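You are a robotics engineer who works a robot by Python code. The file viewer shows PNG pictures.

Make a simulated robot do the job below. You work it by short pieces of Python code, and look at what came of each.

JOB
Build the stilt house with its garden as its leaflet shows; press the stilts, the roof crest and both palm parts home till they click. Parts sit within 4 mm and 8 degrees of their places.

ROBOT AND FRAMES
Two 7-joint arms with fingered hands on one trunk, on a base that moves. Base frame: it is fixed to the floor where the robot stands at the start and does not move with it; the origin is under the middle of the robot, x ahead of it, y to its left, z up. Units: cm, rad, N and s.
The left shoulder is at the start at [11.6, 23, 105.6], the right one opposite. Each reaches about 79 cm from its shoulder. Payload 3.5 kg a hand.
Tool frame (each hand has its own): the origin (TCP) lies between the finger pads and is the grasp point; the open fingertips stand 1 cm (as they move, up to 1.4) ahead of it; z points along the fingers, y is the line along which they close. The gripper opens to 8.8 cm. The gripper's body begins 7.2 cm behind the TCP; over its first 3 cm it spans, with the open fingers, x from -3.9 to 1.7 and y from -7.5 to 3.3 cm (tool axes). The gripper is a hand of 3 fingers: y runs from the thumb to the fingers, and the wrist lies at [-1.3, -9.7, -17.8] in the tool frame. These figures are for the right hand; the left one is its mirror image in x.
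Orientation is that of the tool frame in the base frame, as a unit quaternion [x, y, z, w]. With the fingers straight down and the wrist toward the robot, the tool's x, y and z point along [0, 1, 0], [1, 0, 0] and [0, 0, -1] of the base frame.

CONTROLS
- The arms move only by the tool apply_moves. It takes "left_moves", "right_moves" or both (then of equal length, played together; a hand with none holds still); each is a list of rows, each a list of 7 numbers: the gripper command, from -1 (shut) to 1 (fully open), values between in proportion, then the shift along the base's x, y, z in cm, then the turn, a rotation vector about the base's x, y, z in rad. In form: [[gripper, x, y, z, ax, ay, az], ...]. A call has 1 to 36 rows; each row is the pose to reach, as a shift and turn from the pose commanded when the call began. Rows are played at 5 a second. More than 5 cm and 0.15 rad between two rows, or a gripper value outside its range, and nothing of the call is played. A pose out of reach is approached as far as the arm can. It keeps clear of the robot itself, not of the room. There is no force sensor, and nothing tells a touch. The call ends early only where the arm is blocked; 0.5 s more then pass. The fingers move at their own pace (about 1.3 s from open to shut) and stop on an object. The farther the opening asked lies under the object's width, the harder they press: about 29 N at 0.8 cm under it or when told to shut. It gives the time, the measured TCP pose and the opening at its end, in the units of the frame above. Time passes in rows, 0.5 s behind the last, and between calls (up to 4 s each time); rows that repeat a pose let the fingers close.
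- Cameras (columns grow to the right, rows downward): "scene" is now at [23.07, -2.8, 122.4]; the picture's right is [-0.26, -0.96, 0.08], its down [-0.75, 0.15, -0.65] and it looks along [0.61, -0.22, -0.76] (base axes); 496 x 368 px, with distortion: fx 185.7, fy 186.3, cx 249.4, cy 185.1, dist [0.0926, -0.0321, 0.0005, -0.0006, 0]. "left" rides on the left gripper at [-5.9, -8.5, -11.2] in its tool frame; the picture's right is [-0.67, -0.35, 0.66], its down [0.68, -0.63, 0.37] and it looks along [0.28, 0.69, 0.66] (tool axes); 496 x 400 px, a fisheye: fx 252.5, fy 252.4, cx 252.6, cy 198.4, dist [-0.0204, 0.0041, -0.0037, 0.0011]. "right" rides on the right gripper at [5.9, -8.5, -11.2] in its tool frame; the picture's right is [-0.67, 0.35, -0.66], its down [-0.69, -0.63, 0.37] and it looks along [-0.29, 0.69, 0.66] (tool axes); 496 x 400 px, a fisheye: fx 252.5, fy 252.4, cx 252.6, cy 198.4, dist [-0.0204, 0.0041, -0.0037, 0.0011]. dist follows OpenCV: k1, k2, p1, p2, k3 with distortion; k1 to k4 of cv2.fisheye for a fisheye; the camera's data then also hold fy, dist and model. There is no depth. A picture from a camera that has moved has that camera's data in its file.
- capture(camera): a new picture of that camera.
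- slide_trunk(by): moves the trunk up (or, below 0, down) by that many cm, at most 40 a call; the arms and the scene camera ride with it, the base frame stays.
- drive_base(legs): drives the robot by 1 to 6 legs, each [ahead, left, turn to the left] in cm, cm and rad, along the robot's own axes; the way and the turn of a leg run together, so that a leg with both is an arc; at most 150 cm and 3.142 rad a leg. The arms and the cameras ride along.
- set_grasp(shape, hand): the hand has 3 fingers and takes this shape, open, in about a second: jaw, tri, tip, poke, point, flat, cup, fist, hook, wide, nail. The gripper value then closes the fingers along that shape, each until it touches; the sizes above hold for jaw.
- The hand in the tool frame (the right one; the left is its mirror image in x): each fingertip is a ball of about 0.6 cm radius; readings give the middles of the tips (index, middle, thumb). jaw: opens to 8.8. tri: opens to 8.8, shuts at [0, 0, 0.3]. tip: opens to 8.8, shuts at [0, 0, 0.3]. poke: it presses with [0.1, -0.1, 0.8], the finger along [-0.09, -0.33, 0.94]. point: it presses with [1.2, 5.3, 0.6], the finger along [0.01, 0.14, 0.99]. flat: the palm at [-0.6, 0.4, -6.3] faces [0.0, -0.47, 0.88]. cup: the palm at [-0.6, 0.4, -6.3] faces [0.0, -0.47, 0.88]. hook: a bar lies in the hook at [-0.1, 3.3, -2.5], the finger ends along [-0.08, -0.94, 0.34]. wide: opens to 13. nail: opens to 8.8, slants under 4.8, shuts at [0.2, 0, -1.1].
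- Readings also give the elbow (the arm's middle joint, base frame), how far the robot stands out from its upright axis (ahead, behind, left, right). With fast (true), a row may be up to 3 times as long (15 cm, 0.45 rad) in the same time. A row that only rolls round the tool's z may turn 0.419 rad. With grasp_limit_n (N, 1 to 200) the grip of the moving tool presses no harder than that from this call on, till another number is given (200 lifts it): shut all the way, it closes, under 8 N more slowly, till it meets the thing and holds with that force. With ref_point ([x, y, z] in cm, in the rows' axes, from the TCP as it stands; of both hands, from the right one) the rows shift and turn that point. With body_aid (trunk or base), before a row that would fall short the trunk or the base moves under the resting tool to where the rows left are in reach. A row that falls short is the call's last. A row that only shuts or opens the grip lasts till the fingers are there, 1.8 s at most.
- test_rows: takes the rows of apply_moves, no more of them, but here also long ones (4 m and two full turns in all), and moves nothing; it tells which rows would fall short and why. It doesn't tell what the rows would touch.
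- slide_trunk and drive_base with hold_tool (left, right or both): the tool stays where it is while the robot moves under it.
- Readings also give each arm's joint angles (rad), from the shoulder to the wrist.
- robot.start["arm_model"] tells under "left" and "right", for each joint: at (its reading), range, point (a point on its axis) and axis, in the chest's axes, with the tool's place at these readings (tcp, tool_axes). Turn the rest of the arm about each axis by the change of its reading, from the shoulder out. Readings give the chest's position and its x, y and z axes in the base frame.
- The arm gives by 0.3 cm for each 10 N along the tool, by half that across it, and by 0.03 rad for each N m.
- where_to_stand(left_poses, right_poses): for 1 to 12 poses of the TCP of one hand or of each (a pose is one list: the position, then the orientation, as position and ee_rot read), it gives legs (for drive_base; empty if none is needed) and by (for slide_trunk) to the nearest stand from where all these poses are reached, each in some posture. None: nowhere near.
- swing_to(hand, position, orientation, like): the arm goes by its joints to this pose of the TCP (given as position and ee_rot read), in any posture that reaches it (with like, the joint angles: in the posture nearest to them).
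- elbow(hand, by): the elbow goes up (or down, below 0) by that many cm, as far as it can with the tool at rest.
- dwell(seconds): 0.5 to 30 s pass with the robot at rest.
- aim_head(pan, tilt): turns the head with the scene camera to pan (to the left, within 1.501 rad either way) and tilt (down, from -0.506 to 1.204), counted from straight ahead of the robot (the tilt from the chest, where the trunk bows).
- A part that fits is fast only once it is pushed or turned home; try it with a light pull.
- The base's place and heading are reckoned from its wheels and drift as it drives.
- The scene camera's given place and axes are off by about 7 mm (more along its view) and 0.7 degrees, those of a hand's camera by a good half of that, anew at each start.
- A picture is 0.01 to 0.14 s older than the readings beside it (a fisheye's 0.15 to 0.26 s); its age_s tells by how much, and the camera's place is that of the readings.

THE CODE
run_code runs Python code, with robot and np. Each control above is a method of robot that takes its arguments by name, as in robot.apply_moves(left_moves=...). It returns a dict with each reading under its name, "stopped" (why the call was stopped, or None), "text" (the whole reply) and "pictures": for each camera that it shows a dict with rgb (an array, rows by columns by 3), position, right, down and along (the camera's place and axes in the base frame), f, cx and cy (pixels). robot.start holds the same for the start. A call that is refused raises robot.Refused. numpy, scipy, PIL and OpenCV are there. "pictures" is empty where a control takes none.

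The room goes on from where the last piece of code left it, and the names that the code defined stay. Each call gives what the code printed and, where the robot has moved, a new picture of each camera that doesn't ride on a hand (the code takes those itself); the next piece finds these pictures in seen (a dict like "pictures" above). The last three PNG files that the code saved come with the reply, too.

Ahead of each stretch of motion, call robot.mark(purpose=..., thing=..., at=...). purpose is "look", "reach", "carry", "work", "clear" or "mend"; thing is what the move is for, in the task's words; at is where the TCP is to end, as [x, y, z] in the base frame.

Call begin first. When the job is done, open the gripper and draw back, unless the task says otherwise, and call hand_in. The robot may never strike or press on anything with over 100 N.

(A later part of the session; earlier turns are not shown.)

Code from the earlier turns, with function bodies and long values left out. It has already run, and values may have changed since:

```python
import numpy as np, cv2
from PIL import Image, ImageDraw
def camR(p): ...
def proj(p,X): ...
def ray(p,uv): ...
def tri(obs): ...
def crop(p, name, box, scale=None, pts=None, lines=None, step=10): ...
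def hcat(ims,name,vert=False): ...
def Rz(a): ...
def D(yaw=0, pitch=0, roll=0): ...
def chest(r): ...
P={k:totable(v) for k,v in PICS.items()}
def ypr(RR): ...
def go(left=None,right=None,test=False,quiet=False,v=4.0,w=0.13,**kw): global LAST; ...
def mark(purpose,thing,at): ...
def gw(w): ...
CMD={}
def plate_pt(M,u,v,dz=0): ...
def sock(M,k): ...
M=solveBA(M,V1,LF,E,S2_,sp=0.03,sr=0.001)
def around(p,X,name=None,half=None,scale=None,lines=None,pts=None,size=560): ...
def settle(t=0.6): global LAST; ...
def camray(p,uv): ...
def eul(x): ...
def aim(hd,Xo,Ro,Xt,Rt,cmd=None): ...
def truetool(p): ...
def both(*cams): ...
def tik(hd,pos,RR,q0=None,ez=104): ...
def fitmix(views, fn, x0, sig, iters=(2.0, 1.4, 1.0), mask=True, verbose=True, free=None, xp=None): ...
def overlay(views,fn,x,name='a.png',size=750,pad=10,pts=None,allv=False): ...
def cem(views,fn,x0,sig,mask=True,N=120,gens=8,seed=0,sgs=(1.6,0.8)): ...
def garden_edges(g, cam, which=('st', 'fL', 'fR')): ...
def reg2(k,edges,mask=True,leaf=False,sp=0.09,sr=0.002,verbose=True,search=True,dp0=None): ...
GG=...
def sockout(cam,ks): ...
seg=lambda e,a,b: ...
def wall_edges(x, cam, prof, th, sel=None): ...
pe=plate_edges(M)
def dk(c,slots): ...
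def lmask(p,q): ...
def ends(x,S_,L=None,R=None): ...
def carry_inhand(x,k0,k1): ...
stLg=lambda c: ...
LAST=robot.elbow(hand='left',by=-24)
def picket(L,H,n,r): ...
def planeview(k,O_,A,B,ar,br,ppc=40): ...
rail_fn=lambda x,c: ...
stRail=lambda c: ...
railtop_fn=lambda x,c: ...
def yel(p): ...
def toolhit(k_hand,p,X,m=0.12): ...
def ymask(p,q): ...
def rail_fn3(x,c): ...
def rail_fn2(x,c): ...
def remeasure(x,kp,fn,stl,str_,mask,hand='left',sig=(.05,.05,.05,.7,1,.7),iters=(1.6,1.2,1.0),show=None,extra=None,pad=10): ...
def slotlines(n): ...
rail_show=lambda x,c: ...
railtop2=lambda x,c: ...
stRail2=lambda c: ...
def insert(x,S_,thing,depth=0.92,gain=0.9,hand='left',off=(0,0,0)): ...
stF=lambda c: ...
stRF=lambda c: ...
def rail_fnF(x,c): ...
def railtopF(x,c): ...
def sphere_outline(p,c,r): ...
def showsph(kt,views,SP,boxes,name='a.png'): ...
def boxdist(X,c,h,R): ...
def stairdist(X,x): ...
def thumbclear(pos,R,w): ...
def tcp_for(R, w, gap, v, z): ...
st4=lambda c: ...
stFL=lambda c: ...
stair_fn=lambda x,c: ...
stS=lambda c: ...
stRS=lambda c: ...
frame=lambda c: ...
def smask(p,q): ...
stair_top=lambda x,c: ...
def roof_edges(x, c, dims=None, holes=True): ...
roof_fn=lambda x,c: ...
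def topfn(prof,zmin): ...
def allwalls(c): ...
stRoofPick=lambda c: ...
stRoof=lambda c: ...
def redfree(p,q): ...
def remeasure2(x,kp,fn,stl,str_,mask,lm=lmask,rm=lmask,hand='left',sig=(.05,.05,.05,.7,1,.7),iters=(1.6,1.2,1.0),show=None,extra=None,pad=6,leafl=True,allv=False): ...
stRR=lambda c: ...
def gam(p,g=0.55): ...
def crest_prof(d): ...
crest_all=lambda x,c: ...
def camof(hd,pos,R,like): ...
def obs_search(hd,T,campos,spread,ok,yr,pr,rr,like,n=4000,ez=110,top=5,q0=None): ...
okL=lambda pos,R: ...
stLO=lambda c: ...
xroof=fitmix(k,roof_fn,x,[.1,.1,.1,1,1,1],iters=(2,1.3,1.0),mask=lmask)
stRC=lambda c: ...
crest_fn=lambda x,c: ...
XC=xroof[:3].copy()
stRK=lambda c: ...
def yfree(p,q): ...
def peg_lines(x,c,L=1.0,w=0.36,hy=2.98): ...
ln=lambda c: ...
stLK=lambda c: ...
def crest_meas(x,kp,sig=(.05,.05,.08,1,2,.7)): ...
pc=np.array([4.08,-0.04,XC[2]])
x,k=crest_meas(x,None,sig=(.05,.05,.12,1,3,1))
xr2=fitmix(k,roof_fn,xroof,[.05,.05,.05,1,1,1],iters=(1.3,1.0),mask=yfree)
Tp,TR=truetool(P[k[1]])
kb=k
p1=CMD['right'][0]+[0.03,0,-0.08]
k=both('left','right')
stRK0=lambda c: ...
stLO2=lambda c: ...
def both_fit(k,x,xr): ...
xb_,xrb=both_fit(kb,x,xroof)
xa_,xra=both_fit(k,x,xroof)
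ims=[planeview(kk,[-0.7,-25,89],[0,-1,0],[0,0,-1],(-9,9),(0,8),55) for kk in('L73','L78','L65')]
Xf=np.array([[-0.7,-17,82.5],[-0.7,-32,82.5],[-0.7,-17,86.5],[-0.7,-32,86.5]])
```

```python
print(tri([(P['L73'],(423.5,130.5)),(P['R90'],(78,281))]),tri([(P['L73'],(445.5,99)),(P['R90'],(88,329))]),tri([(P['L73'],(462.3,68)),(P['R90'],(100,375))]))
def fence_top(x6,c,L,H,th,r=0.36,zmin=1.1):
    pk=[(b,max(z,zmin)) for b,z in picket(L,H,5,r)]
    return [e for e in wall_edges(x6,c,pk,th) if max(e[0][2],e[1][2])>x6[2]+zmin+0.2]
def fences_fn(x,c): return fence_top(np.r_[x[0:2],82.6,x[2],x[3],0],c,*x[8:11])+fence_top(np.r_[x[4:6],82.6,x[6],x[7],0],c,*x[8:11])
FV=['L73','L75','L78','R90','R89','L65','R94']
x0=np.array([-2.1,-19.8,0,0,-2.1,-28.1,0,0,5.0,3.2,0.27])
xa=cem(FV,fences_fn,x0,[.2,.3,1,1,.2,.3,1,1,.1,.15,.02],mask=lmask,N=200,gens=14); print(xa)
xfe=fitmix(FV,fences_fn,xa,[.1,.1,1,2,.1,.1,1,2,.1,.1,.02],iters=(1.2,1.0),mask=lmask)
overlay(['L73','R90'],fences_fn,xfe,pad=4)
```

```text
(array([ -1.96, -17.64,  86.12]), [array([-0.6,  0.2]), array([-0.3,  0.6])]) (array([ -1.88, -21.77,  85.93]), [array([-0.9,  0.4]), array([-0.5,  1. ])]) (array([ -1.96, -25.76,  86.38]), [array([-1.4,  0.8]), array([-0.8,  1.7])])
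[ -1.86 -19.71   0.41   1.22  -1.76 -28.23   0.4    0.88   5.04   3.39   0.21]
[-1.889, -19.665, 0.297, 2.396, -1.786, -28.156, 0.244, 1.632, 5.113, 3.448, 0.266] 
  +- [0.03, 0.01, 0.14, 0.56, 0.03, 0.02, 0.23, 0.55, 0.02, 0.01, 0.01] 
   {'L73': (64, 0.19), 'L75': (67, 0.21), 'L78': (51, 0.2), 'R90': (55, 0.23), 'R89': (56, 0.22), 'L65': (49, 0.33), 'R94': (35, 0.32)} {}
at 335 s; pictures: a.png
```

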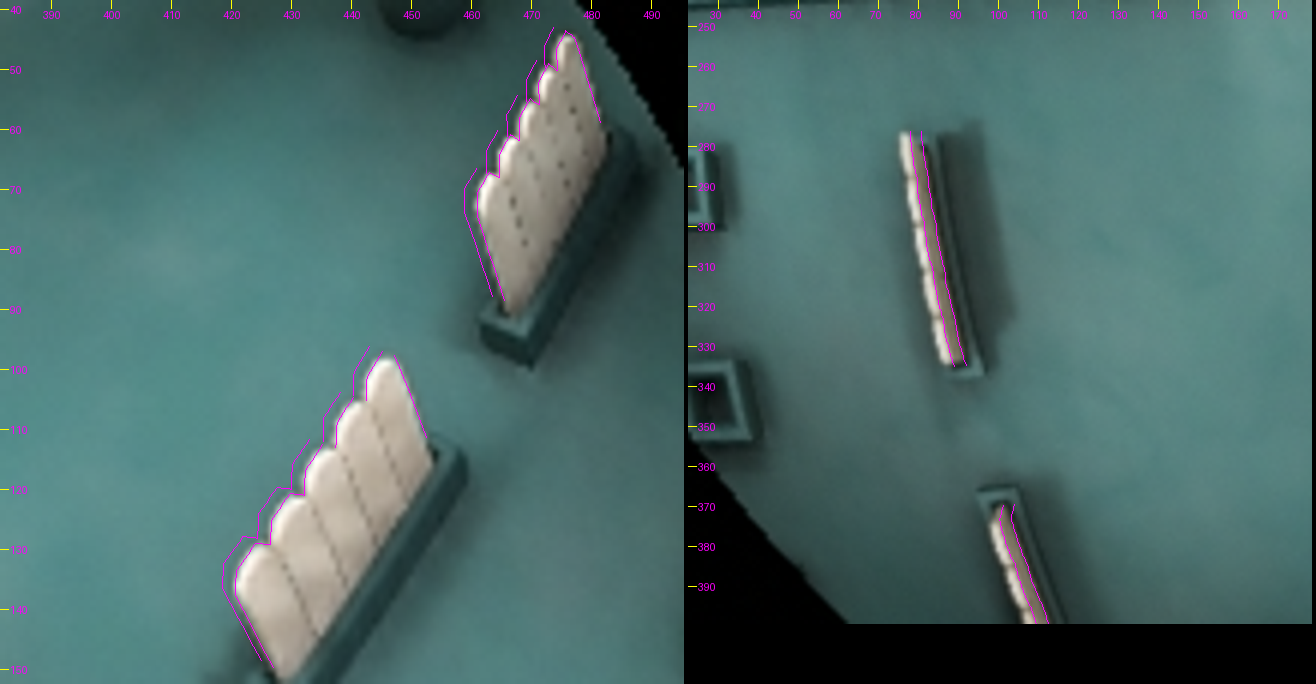

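```python
x0=xfe.copy(); x0[[0,4]]=[-2.04,-1.98]; x0[[3,7]]=0; x0[8]=5.02; x0[9]=3.45
xfe=fitmix(FV,fences_fn,x0,[.05,.05,1,1,.05,.05,1,1,.05,.05,.01],iters=(1.0,0.9),mask=lmask)
overlay(['L73','R90'],fences_fn,xfe,pad=4)
Xk=np.array([[13,13,82.5],[13,13,86]])
hcat([hcat([around(P[kk],Xk,half=45,size=500) for kk in('R91','R92','L90')],None),hcat([around(P[kk],Xk,half=45,size=500) for kk in('L85','L64','R40')],None)],'b.png',True)
```

```text
[-2.024, -19.639, 0.404, 0.307, -1.89, -28.144, 0.613, -0.77, 4.993, 3.491, 0.237] 
  +- [0.02, 0.01, 0.12, 0.43, 0.02, 0.01, 0.2, 0.38, 0.02, 0.01, 0.0] 
   {'L73': (70, 0.12), 'L75': (71, 0.13), 'L78': (49, 0.15), 'R90': (59, 0.13), 'R89': (59, 0.13), 'L65': (63, 0.24), 'R94': (52, 0.17)} {}
at 335 s; pictures: a.png, b.png
```

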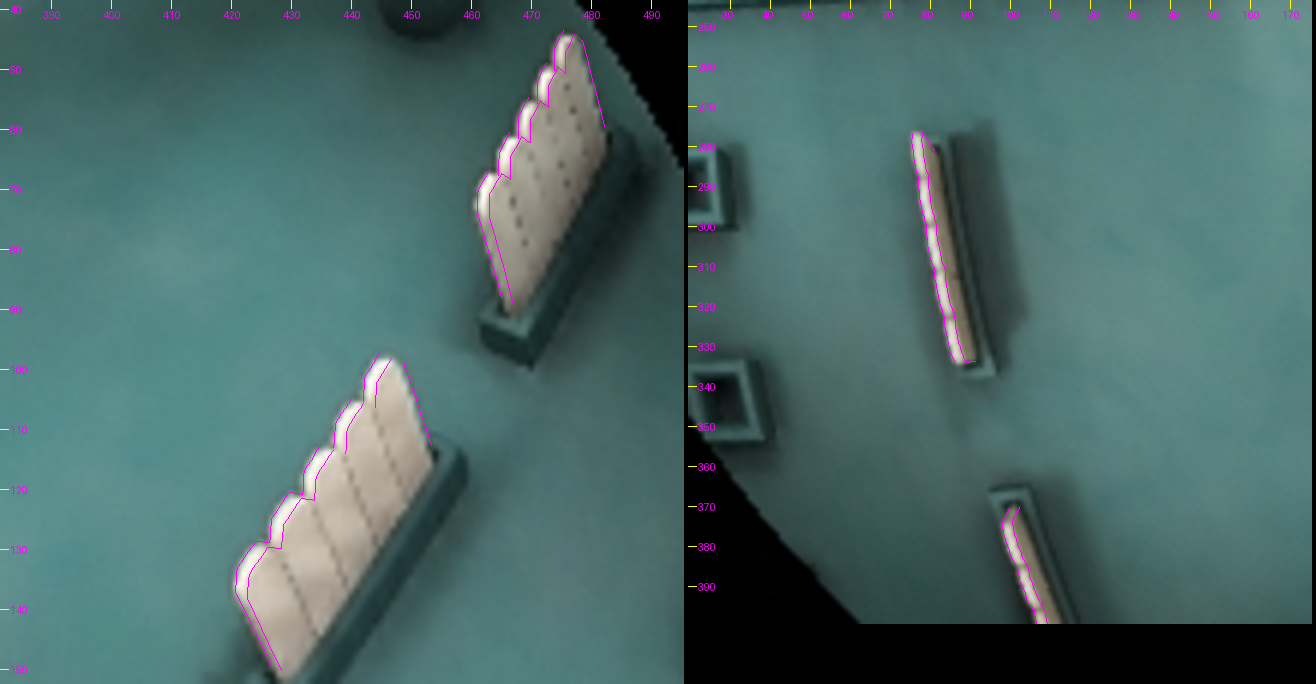

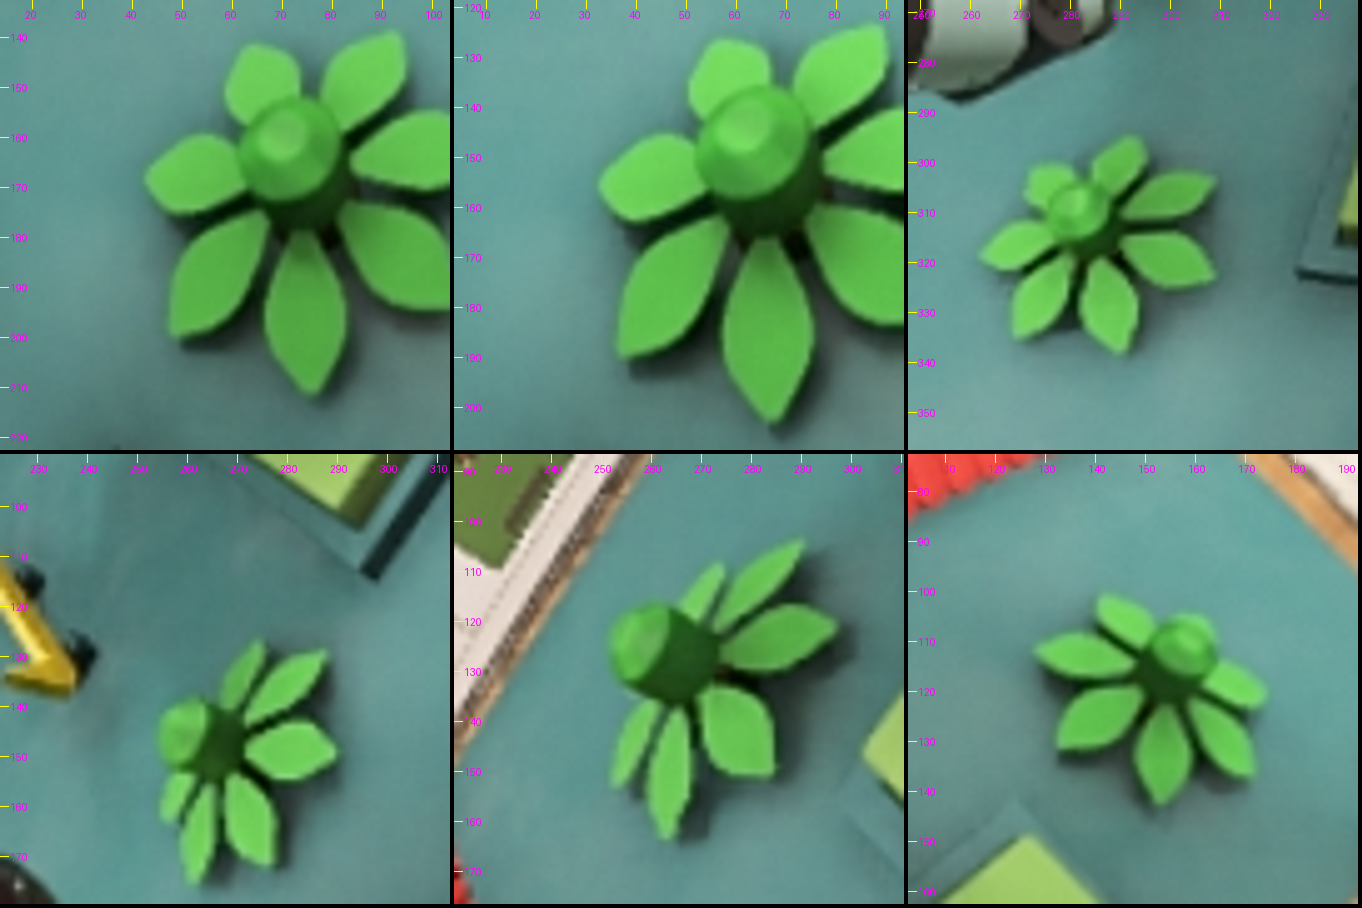

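```python
FL_,FH,FTH=5.0,3.49,0.24; FPK=picket(FL_,FH,5,0.36)
fence_fn=lambda x,c:wall_edges(x,c,FPK,FTH); fence_tp=lambda x,c:fence_top(x,c,FL_,FH,FTH)
RGf=D(0.4,2.5,0); G=np.array([-2.02+0.08,-19.64+0.1,85.35])
SFR=plate_pt(M,-8.784,-5.994,0.99); SFL=plate_pt(M,-8.784,5.994,0.99); print(SFR,SFL)
p0=CMD['right'][0]
w1=[(None,None,gw(1.6),None,2),(p0+[-0.1,-0.3,2.2],None,None,2.2)]
w2=[(np.array([2.2,-5.0,104.6]),D(0,2.5,2),None),(np.array([-1.2,-15.5,100.0]),RGf,gw(2.0)),(G+[0,0.4,6.0],RGf,None),(G+[0,0,2.8],RGf,None,3),(G,RGf,gw(1.6),1.5)]
go(right=w1+w2+[(G+[0,0,3.5],None,None),(SFR+[0,-2,5.2],None,None),(SFR+[0,0,1.8],None,None)],test=True)
mark('clear','roof crest',p0+[0,0,2.2]); go(right=w1,quiet=True)
mark('reach','first white fence',G); go(right=w2+[(None,None,-1.0)],grasp_limit_n=8)
k=both('left','right'); kg=k[1]
Image.fromarray(P[k[0]]['rgb']).resize((992,800),Image.BICUBIC).save('b.png')
Image.fromarray(P[k[1]]['rgb']).resize((992,800),Image.BICUBIC).save('c.png')
```

```text
[-9.88 -6.2  84.91] [-9.98  5.79 84.91]
22 rows: every row is in reach
right fingertips at the last pose, as now bent (base frame): [[60.0, -33.6, 86.5], [60.2, -35.0, 86.5], [58.7, -34.3, 86.5]]
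right at [ -2.17 -19.54  85.5 ] ypr [ 0.28  2.67 -0.09] w 0.01 | err [-0.23 -0.    0.15] [-0.09 -0.17 -0.13] 
   q [ 1.56  1.04 -2.11  2.18  0.63 -1.21  2.43] elbow [-15.16 -41.   122.97] tips [[0.51, 0.36, 0.29], [-0.86, 0.31, 0.34], [-0.02, -0.72, 0.12]]
t 341.3 stopped None chest [-44.95   0.57 119.97]
pictures ['L102', 'R102']
at 341 s; pictures: scene, b.png, c.png
```

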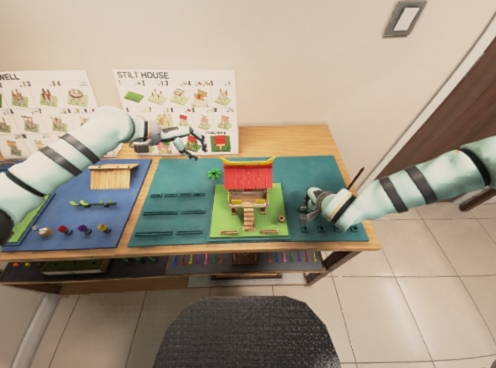

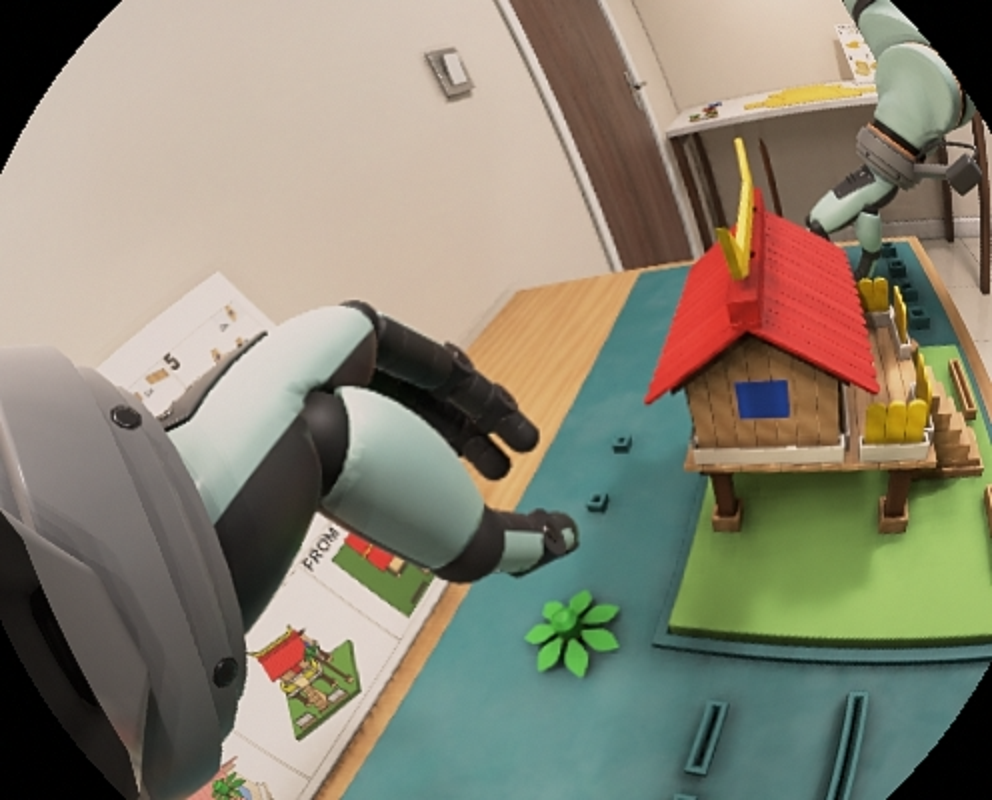

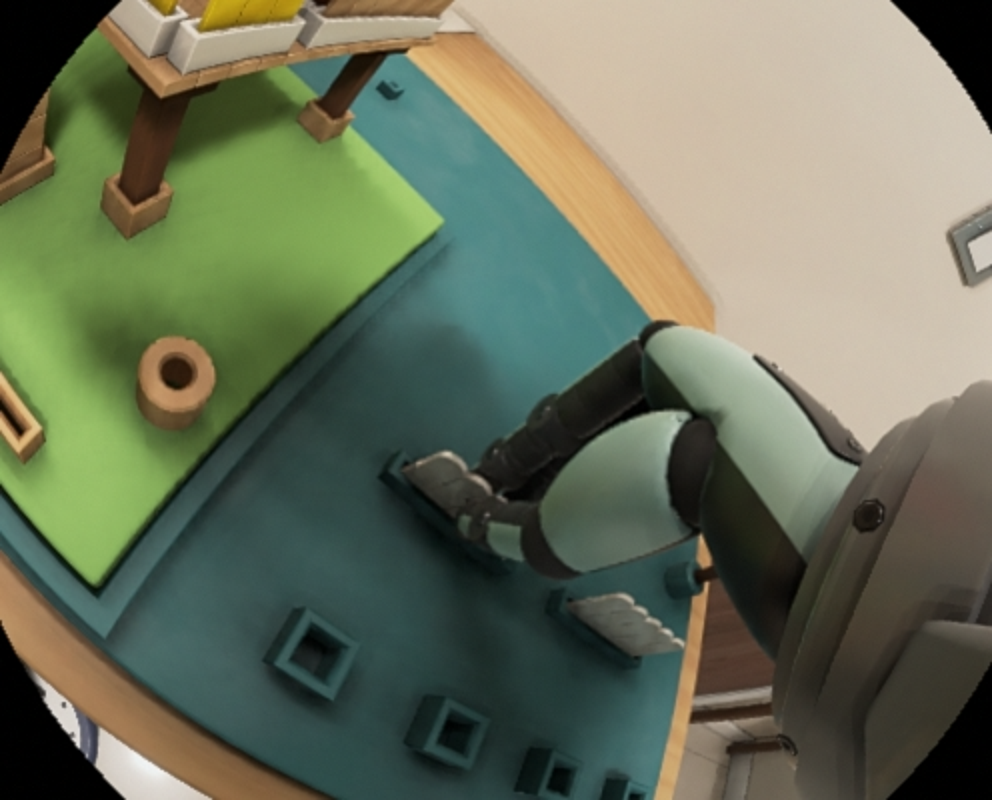

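```python
stRP=lambda c:[seg(pe[1],0,1),seg(pe[0],0.6,1),seg(pe[2],0,0.12)]+sockout(c,['NR','FR'])
reg2(kg,stRP,mask=lmask)
xg=cem([kg],fence_tp,np.array([-2.02,-19.64,82.6,0.4,0,0]),[.06,.06,.02,2,3,.5],mask=lmask); print(xg)
reg2('L102',stLO,leaf=True,mask=redfree,dp0=M['dL90']); print(M['dL90'],M['dL102'])
hcat([crop(P['L90'],None,(310,85,450,235),5,lines=[np.array(e[:2]) for e in roof_fn(xroof,P['L90']) if e[2]]),crop(P['L102'],None,(310,85,450,235),5,lines=[np.array(e[:2]) for e in roof_fn(xroof,P['L102']) if e[2]])],'a.png')
top=tri([(P['R91'],(70.3,160.5)),(P['R92'],(61.5,144.5)),(P['L90'],(280.8,309)),(P['L64'],(255,123)),(P['R40'],(157.8,110))]); print('cap top',top)
tipsR92=[(89,124.5),(99.5,149),(94,182),(67.5,202.5),(37,189.5),(32.5,155.5),(54,126.5)]
crop(P['R92'],'b.png',(20,110,120,215),9)
crop(P['R91'],'c.png',(150,0,280,130),7)
```

```text
reg R102 true-cmd [-0.1   0.08  0.05] rot [0.55 0.13 1.31] 83 0 med 0.19
[ -2.08 -19.56  82.6    0.57  -5.23  -0.03]
reg L102 true-cmd [-0.15  0.29 -0.01] rot [-0.21 -0.18 -0.59] 47 1 med 0.17
[-0.12  0.25 -0.04  0.    0.   -0.  ] [-0.03  0.21  0.11 -0.   -0.   -0.  ]
cap top (array([14.33, 13.07, 84.96]), [array([-0.4,  0.3]), array([0.3, 0.2]), array([-0.1, -0.1]), array([0.3, 0.4]), array([ 0.4, -0.3])])
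at 341 s; pictures: a.png, b.png, c.png
```

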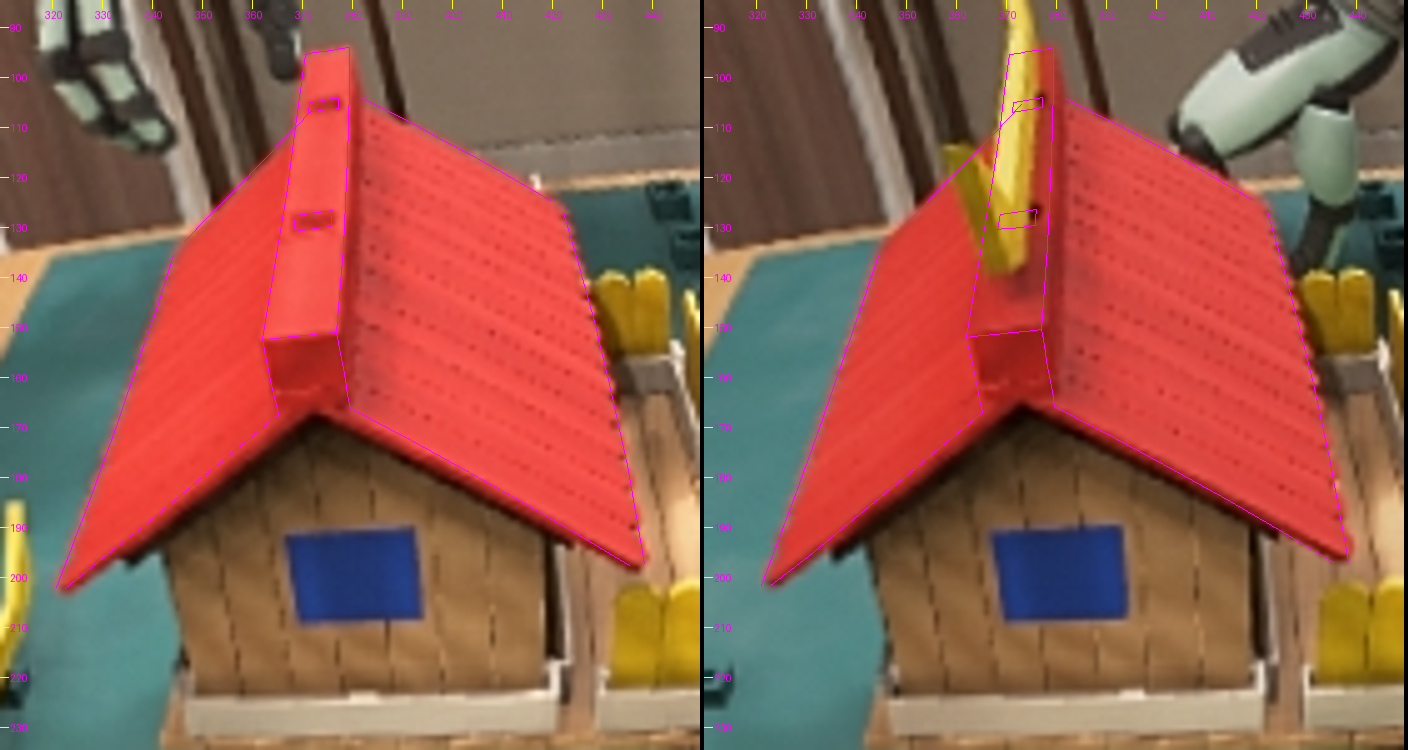

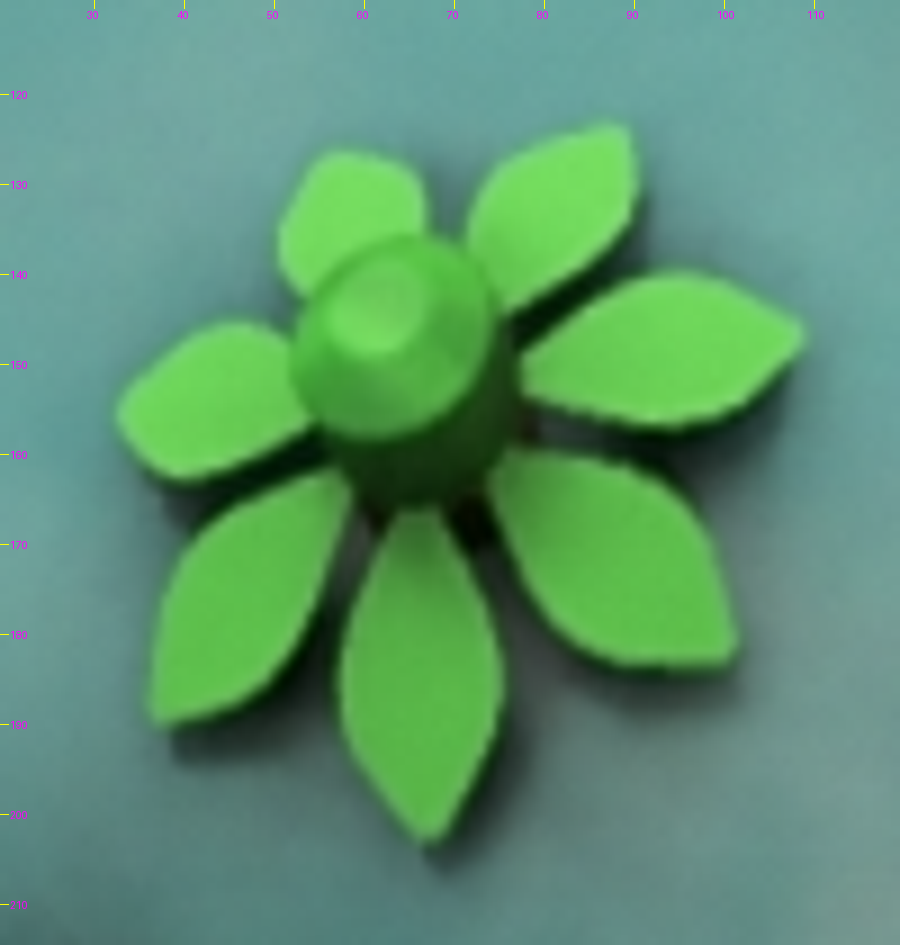

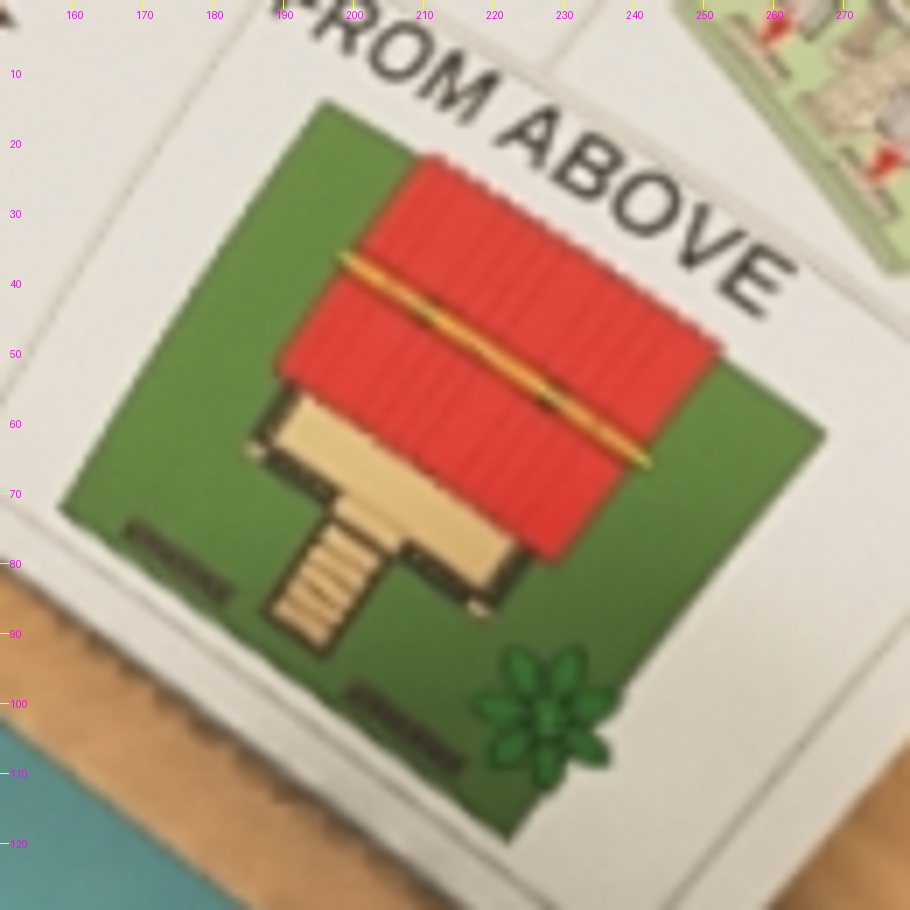

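```python
p=P['R91']; cr=camray(p,[(196,13.7),(267.3,61.5),(222,120),(158,72)]); nrm=cr[:,:2]/cr[:,2:]
Hm=cv2.getPerspectiveTransform(np.float32([[10,12],[10,-12],[-10,-12],[-10,12]]),np.float32(nrm))
us=np.arange(0,-10,-1/70); vs=np.arange(-5,-15,-1/70); UU,VV=np.meshgrid(us,vs,indexing='ij')
h=np.stack([UU,VV,np.ones_like(UU)],-1)@Hm.T; X=p['position']+(h/h[...,2:])@camR(p).T*20; q=proj(p,X).astype(np.float32)
im=Image.fromarray(cv2.remap(gam(p,0.7)['rgb'],q[...,0],q[...,1],cv2.INTER_CUBIC)); dr=ImageDraw.Draw(im)
c0=np.array([-4.84,-10.3]); T=lambda u,v:((-5-v)*70,-u*70)
for j in range(7):
    a=np.radians(-90+360/7*j); dr.line([T(*c0),T(*(c0+2.8*np.array([np.cos(a),np.sin(a)])))],fill=(255,0,255))
im.save('a.png')
tips={'R92':[(89,123.7),(109,147.3),(100.7,183),(67.3,203.3),(36.8,190),(32.3,155.5),(56,126)],
 'L90':[(293,294.5),(309,303),(309,322.5),(290.5,338),(268.5,335),(261.5,318.5)],
 'R40':[(140.5,100.7),(127.5,112),(132.5,131.5),(153,142.7),(171.5,137),(174,120.5)]}
for kk,tt in tips.items():
    d=ray(P[kk],tt); X=P[kk]['position']+d*((82.7-P[kk]['position'][2])/d[:,2])[:,None]; r=X[:,:2]-top[0][:2]
    print(kk,np.round(np.linalg.norm(r,axis=1),2),np.round(np.degrees(np.arctan2(r[:,1],r[:,0]))%(360/7),1))
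```

```text
R92 [3.21 3.06 2.94 2.93 3.03 3.17 3.32] [21.4 22.5 21.2 18.7 18.1 18.4 18.9]
L90 [3.3  3.11 2.84 2.8  2.97 3.27] [22.3 26.  24.9 19.3 14.  15.6]
R40 [3.27 2.96 2.78 2.82 3.06 3.28] [17.  15.6 20.  24.4 26.6 23.9]
at 341 s; pictures: a.png
```

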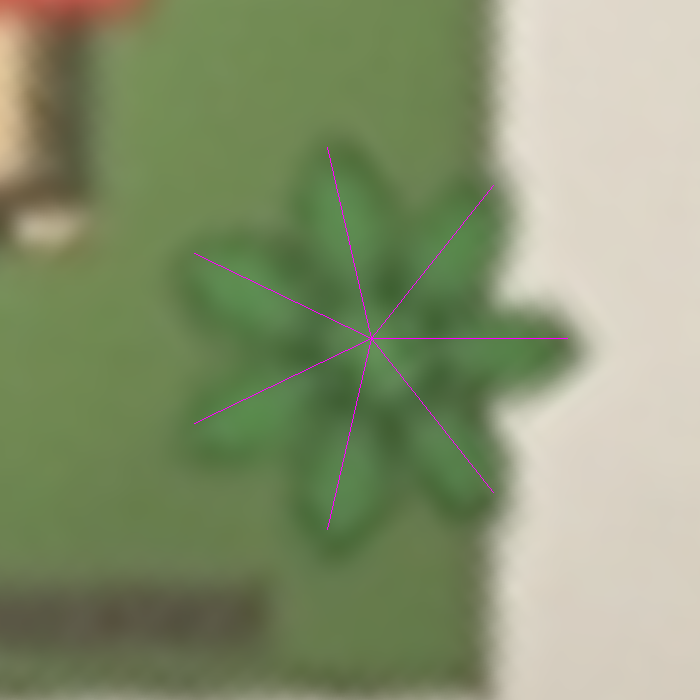

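```python
LR=np.array([0.9,1.4,1.95,2.5])
def crown_edges(x,c,d=None,hub=True):
    # x: centre of the cap's top, yaw (a leaf along local x), pitch, roll
    d=x[6:] if d is None else d; r,z1,r2,Rt,zt=d[:5]; W=d[5:9]; Z=d[9:13]
    R_=eul(x[3:6]); T=lambda a:x[:3]+R_@np.asarray(a,float); cl=R_.T@(c['position']-x[:3]); out=[]; az=np.arctan2(cl[1],cl[0])
    def hid(a):
        t=np.linspace(0.002,0.25,40)[:,None]; q=a+(cl-a)*t; return bool(((np.hypot(q[:,0],q[:,1])<r+0.08)&(q[:,2]<z1*0.6)&(q[:,2]>Z[0])).any())
    for j in range(7):
        A=Rz(2*np.pi*j/7)
        for s in(1,-1):
            pts=[A@np.array([LR[i],s*W[i],Z[i]]) for i in range(4)]+[A@np.array([Rt,0,zt])]
            for i in range(4): out.append((T(pts[i]),T(pts[i+1]),not hid((pts[i]+pts[i+1])/2),'e'))
    if hub:
        an=np.linspace(0,2*np.pi,13)
        for i in range(12):
            for rr,zz in((r*1.02,z1),):
                out.append((T([rr*np.cos(an[i]),rr*np.sin(an[i]),zz]),T([rr*np.cos(an[i+1]),rr*np.sin(an[i+1]),zz]),bool(np.cos((an[i]+an[i+1])/2-az)>-0.2 or cl[2]>np.hypot(cl[0],cl[1])),'e'))
        an=np.linspace(0,2*np.pi,7)
        for i in range(6): out.append((T([r2*np.cos(an[i]),r2*np.sin(an[i]),0]),T([r2*np.cos(an[i+1]),r2*np.sin(an[i+1]),0]),True,'e'))
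        for s in(1,-1):
            a=az+s*np.pi/2; out.append((T([r*np.cos(a),r*np.sin(a),z1]),T([r*np.cos(a),r*np.sin(a),Z[0]]),True,'e'))
    return out
KV=['R91','R92','R93','L90','L85','L64','R40']
x0=np.array([14.33,13.07,84.96,20,0,0, 0.8,-0.5,0.38,3.07,-2.05, .17,.42,.58,.42, -1.35,-1.45,-1.6,-1.8])
sg=np.array([.05,.05,.05,2,1,1,.05,.1,.05,.08,.15,.05,.05,.05,.05,.15,.15,.15,.15])
xa=cem(KV[:5],crown_edges,x0,sg,mask=lmask,N=100,gens=8); print(xa)
xk=fitmix(KV,crown_edges,xa,sg,iters=(1.4,1.0),mask=lmask)
overlay(['R92','L64'],crown_edges,xk,pad=4)
```

```text
[14.38 13.04 85.02 20.13  0.09  0.21  0.79 -0.4   0.43  3.11 -2.07  0.19  0.46  0.65  0.51 -1.4  -1.53 -1.63 -1.81]
[14.364, 13.037, 85.085, 20.064, -0.037, -0.034, 0.798, -0.359, 0.427, 3.091, -2.084, 0.219, 0.501, 0.688, 0.527, -1.502, -1.586, -1.705, -1.875] 
  +- [0.0, 0.0, 0.01, 0.06, 0.1, 0.1, 0.0, 0.01, 0.01, 0.01, 0.02, 0.01, 0.01, 0.01, 0.01, 0.02, 0.02, 0.01, 0.01] 
   {'R91': (174, 0.19), 'R92': (189, 0.2), 'R93': (151, 0.18), 'L90': (90, 0.2), 'L85': (89, 0.19), 'L64': (115, 0.21), 'R40': (88, 0.18)} {}
at 341 s; pictures: a.png
```

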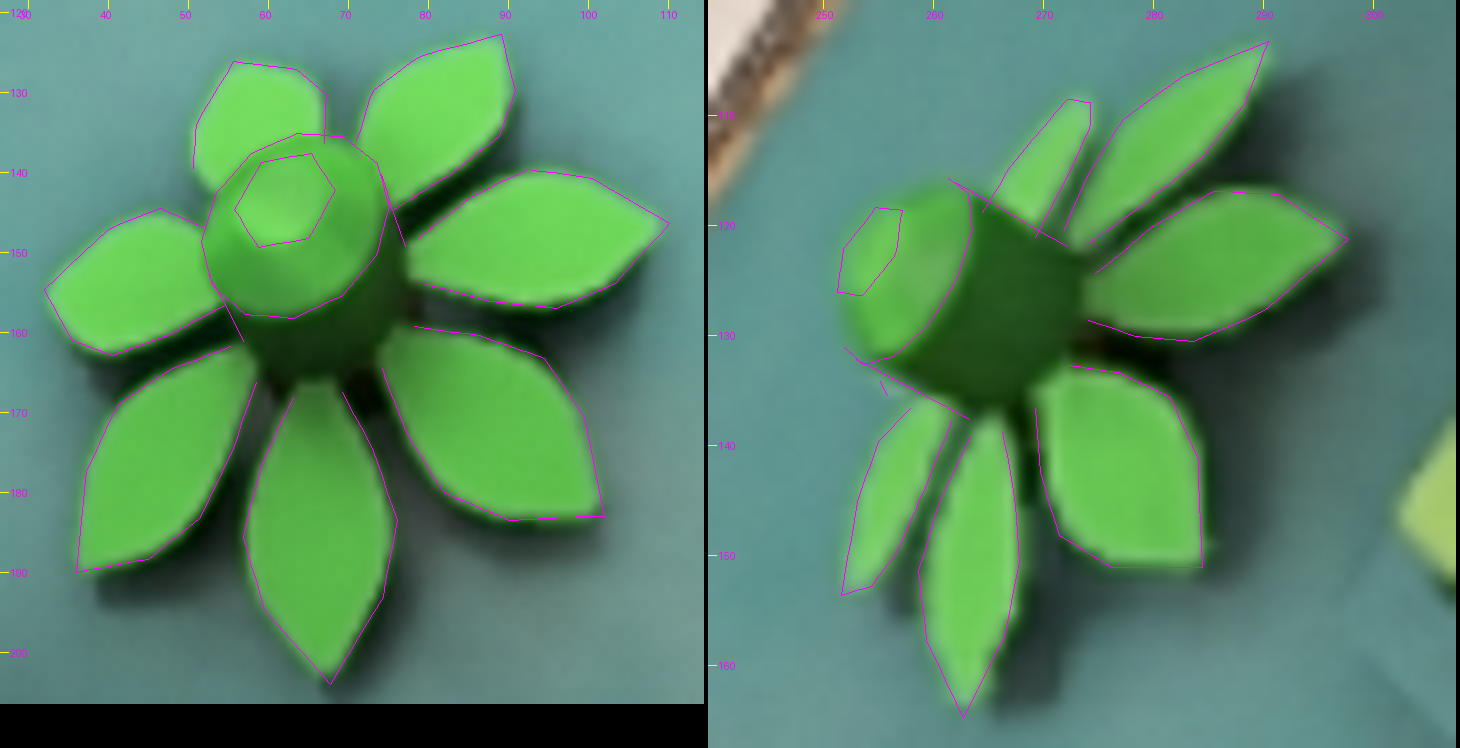

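```python
KD=xk[6:].copy(); crown_fn=lambda x,c:crown_edges(x,c,KD)
T=[SFL+[0,2.7,0],SFL+[0,0,4.5],SFR+[0,-2.7,0],SFR+[0,0,4.5],sock(M,'P'),sock(M,'P')+[0,0,14]]
okL=lambda pos,R: min((pos+R@np.array(t))[1] for t in([0,0,1],[1,4.5,-2],[-1.5,4,-6],[2,4,-6]))>11.5 and pos[2]>92
cp,cR=chest(LAST)
o=obs_search('left',T,[-7,23,104],2.0,okL,(-110,-30),(-5,25),(-30,20),'L89',n=6000,top=6)
for a in([(0,14.5,95),(-62,10,-14)],[(-0.5,15,95),(-70,10,-10)]):
    c=camof('left',np.array(a[0],float),D(*a[1]),'L89'); print(c['position'],proj(c,np.array(T,float)).round().tolist()); tik('left',np.array(a[0],float),D(*a[1]),None,110)
```

```text
151 [-73.  13. -14.] [-1.25 14.91 94.28] [ -7.36  24.67 104.34]
left [-1.25 14.91 94.28] [-72.66  13.5  -14.39] [ 0.8   1.06 -0.81  1.76  2.26 -1.1  -0.4 ] 0.0 0.00 elbow [-22.33  47.17 110.  ] reach 41.8
156 [-68.  13. -18.] [-1.36 14.89 94.64] [ -7.62  24.23 104.99]
left [-1.36 14.89 94.64] [-67.61  12.72 -17.57] [ 0.79  1.07 -0.79  1.78  2.23 -1.08 -0.3 ] 0.0 0.00 elbow [-22.67  47.43 110.  ] reach 41.4
156 [-76.   7. -18.] [-3.04 15.36 93.54] [ -7.41  24.55 104.94]
left [-3.04 15.36 93.54] [-76.04   7.16 -18.5 ] [ 0.83  1.03 -0.83  1.74  2.29 -1.28 -0.29] 0.0 0.00 elbow [-21.44  46.47 110.  ] reach 42.2
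157 [-76.  11. -13.] [-2.88 15.22 93.11] [ -8.56  24.74 103.64]
left [-2.88 15.22 93.11] [-76.    10.69 -13.08] [ 0.79  1.07 -0.83  1.8   2.22 -1.13 -0.39] 0.0 0.00 elbow [-22.64  47.41 110.  ] reach 40.9
158 [-71.  15. -11.] [-1.69 15.31 94.52] [ -8.82  24.86 104.09]
left [-1.69 15.31 94.52] [-70.62  15.15 -11.45] [ 0.74  1.1  -0.77  1.84  2.18 -1.01 -0.4 ] 0.0 0.00 elbow [-23.86  48.27 110.  ] reach 40.1
159 [-64.  13. -23.] [-1.91 14.46 93.05] [ -7.76  23.91 103.54]
left [-1.91 14.46 93.05] [-63.62  12.74 -22.98] [ 0.79  1.07 -0.87  1.75  2.29 -1.01 -0.32] 0.0 0.00 elbow [-22.68  47.43 110.  ] reach 42.0
[ -7.58  22.36 105.7 ] [[414.0, 220.0], [402.0, 167.0], [376.0, 123.0], [372.0, 105.0], [350.0, 123.0], [309.0, 37.0]]
left [ 0.  14.5 95. ] [-62.  10. -14.] [ 0.79  1.06 -0.77  1.84  2.01 -1.04 -0.09] 0.0 0.00 elbow [-22.41  47.24 110.  ] reach 40.2
[ -7.7   23.5  105.47] [[401.0, 202.0], [381.0, 152.0], [353.0, 116.0], [346.0, 99.0], [327.0, 120.0], [277.0, 43.0]]
left [-0.5 15.  95. ] [-70.  10. -10.] [ 0.79  1.05 -0.76  1.83  2.07 -1.11 -0.23] 0.0 0.00 elbow [-22.34  47.18 110.  ] reach 40.4
at 341 s; pictures: none, as the robot has not moved
```

```python
RPl=Rz(M['pl'][2]); S_=SFR; G=CMD['right'][0]
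xg0=np.array([-2.1,-19.6,82.6,0.5,-2,0])
pos,RR=aim('right',xg0[:3],eul(xg0[3:]),S_+[0,0,1.05],RPl); print(pos,ypr(RR))
LO2=(np.array([-1,15,94.8]),D(-69,12,-15))
wr=[(G+[0,0,1.6],None,None,1.6),(np.array([-4.5,-17.5,90.0]),RR,None),(np.array([-9.4,-9.5,89.9]),RR,None),(pos,RR,None,1.8)]
wl=[(LO2[0],LO2[1],None,2.0)]
mark('carry','first white fence',pos-[0,0,2.0])
go(left=wl,right=wr); settle(0.5); k=both('left','right')
Image.fromarray(P[k[0]]['rgb']).resize((992,800),Image.BICUBIC).save('b.png')
Image.fromarray(P[k[1]]['rgb']).resize((992,800),Image.BICUBIC).save('c.png')
```

```text
[-9.63 -6.14 88.7 ] [ 0.35  0.5  -0.  ]
left at [-1.17 15.07 94.9 ] ypr [-68.5   12.12 -15.24] w 2.31 | err [-0.17  0.07  0.1 ] [-0.19  0.18  0.45] 
   q [ 0.78  1.08 -0.76  1.81  2.19 -1.09 -0.28] elbow [-23.11  47.73 109.99] tips [[-0.49, 1.82, 0.32], [1.04, 1.88, 0.37], [0.08, -1.92, 0.28]]
right at [-9.74 -6.01 88.79] ypr [ 0.19  0.24 -0.1 ] w 0.01 | err [-0.11  0.12  0.09] [-0.09  0.26 -0.17] 
   q [ 1.68  0.62 -1.97  2.31  1.12 -1.7   2.84] elbow [ -9.88 -29.01 122.88] tips [[0.39, 0.25, 0.37], [-0.86, 0.31, 0.34], [-0.02, -0.72, 0.12]]
t 343.5 stopped None chest [-45.04   0.63 119.78]
pictures ['L103', 'R103']
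at 344 s; pictures: scene, b.png, c.png
```

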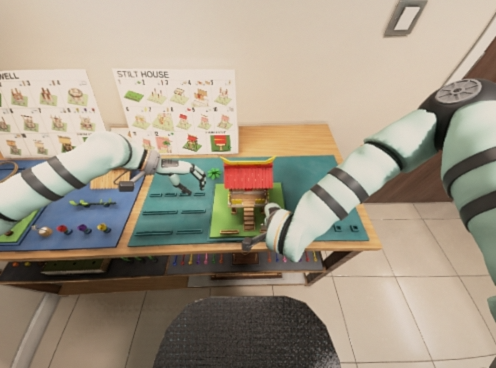

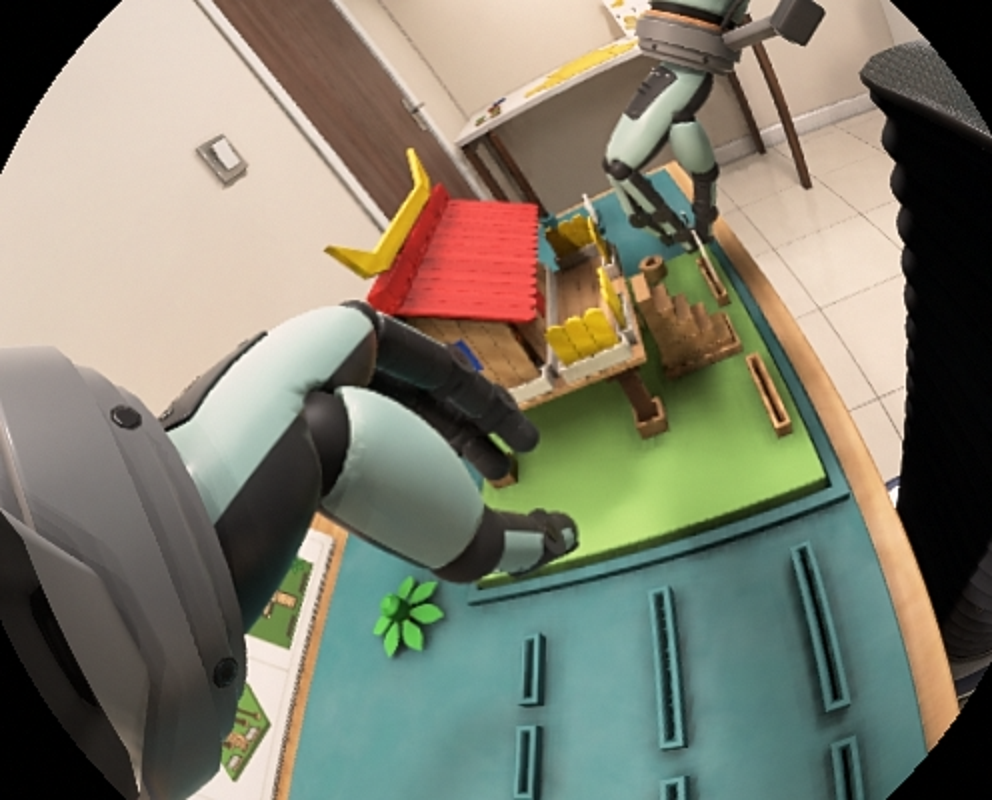

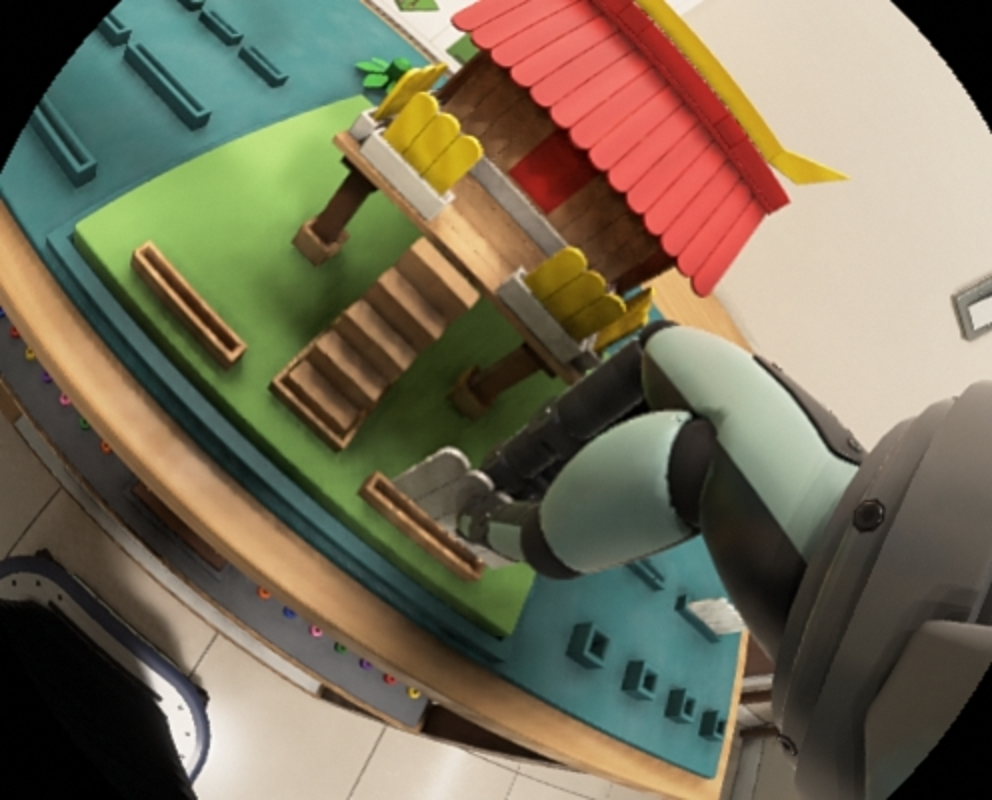

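```python
stRG=lambda c:garden_edges(GG,c,('fL','fR'))+[seg(pe[2],0,1),seg(pe[3],0,0.6),seg(pe[1],0.9,1)]+sockout(c,['NL'])+dk(c,('fL','fR'))[:0]
stLG=lambda c:garden_edges(GG,c,('fL','fR'))+[seg(pe[2],0.1,1),seg(pe[3],0,0.6)]+sockout(c,['NL'])+[e for e in roof_fn(xroof,c)][:0]
reg2(k[0],stLG,mask=lmask); reg2(k[1],stRG,mask=lmask)
def fence_fn2(x,c):
    if c['cam']=='right': return wall_edges(x,c,FPK,FTH)
    R_=eul(x[3:6]); T=lambda b,z:x[:3]+R_@np.array([0,b,z])
    return [(T(2.5,0.1),T(2.5,1.6),True,'w'),(T(2.5,1.6),T(2.5,3.1),True,'w'),(T(2.2,3.42),T(0,3.42),True,'w'),(T(0,3.42),T(-2.2,3.42),True,'w')]
x0=carry_inhand(xg0,kg,k[1]); print(x0)
xa=cem([k[1]],fence_fn2,x0,[.08,.06,.04,2,3,1],mask=lmask,N=200,gens=12); print(xa)
x=fitmix(k,fence_fn2,xa,[.1,.1,.08,2,3,1.5],iters=(1.3,1.0),mask=lmask)
gl=lambda n:(lambda c:[e[:3] for e in garden_edges(GG,c,(n,)) if e[2]])
overlay(k,lambda x,c:fence_fn(x,c)+gl('fR')(c),x,pad=6); ends(x,S_,5.0,RPl)
```

```text
reg L103 true-cmd [-0.15  0.34 -0.01] rot [1.2  1.15 0.09] 79 0 med 0.15
reg R103 true-cmd [-0.13  0.11  0.08] rot [-0.48  0.73  2.87] 83 0 med 0.12
[-9.93 -6.17 85.99  0.44  0.37  0.06]
[-10.06  -6.15  85.97  -3.55   1.06  -0.43]
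[-9.995, -6.149, 85.901, -1.497, 1.462, 0.261] 
  +- [0.03, 0.02, 0.03, 0.6, 0.32, 0.44] 
   {'L103': (9, 0.33), 'R103': (40, 0.21)} {}
ends [array([-0.03,  2.55,  1.01]), array([-0.2 , -2.45,  0.98])] tilt 1.4615884948308584
at 344 s; pictures: a.png
```

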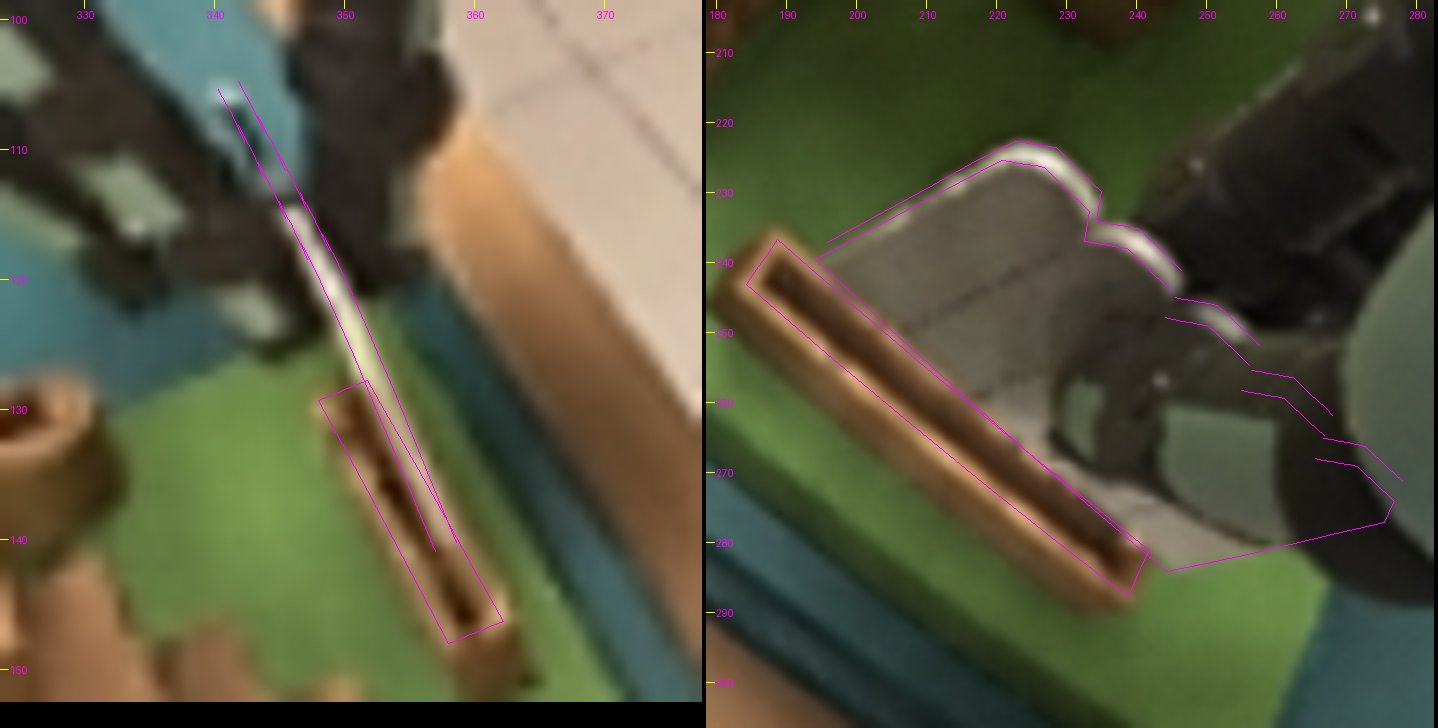

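```python
pos,RR=aim('right',x[:3],eul(x[3:]),S_+[-0.04,0.02,0.3],RPl); print(pos-CMD['right'][0],ypr(RR))
mark('carry','first white fence',pos-[0,0,1.27])
go(right=[(pos+[0,0,0.3],RR,None),(pos,RR,None)],quiet=True)
def fence_meas(x,kp,n,fn=fence_fn2,sig=(.05,.05,.05,1,1.5,.7)):
    settle(0.5); k=both('left','right')
    reg2(k[0],stLG,mask=lmask); reg2(k[1],stRG,mask=lmask)
    x0=carry_inhand(x,kp,k[1]); x1=fitmix(k,fn,x0,sig,iters=(1.5,1.1,1.0),mask=lmask); print('vs carried',x1-x0)
    overlay(k,lambda x,c:fence_fn(x,c)+gl(n)(c),x1,pad=6); ends(x1,S_,5.0,RPl); return x1,k
x,k=fence_meas(x,k[1],'fR')
```

```text
[ 0.   -0.   -0.69] [ 2.32  1.95 -0.31]
pictures ['L104', 'R104']
reg L104 true-cmd [-0.14  0.34  0.04] rot [ 0.57  1.17 -0.42] 79 0 med 0.14
reg R104 true-cmd [-0.18  0.12  0.16] rot [-0.14  0.48  2.36] 81 0 med 0.11
[-10.051, -6.124, 85.315, 1.937, 1.438, 0.672] 
  +- [0.02, 0.02, 0.02, 0.45, 0.27, 0.35] 
   {'L104': (10, 0.22), 'R104': (39, 0.27)} {}
vs carried [-0.09  0.03  0.02  1.51  1.47  0.49]
ends [array([-0.23,  2.57,  0.44]), array([-0.1 , -2.42,  0.38])] tilt 1.4383750490033358
at 345 s; pictures: scene, a.png
```

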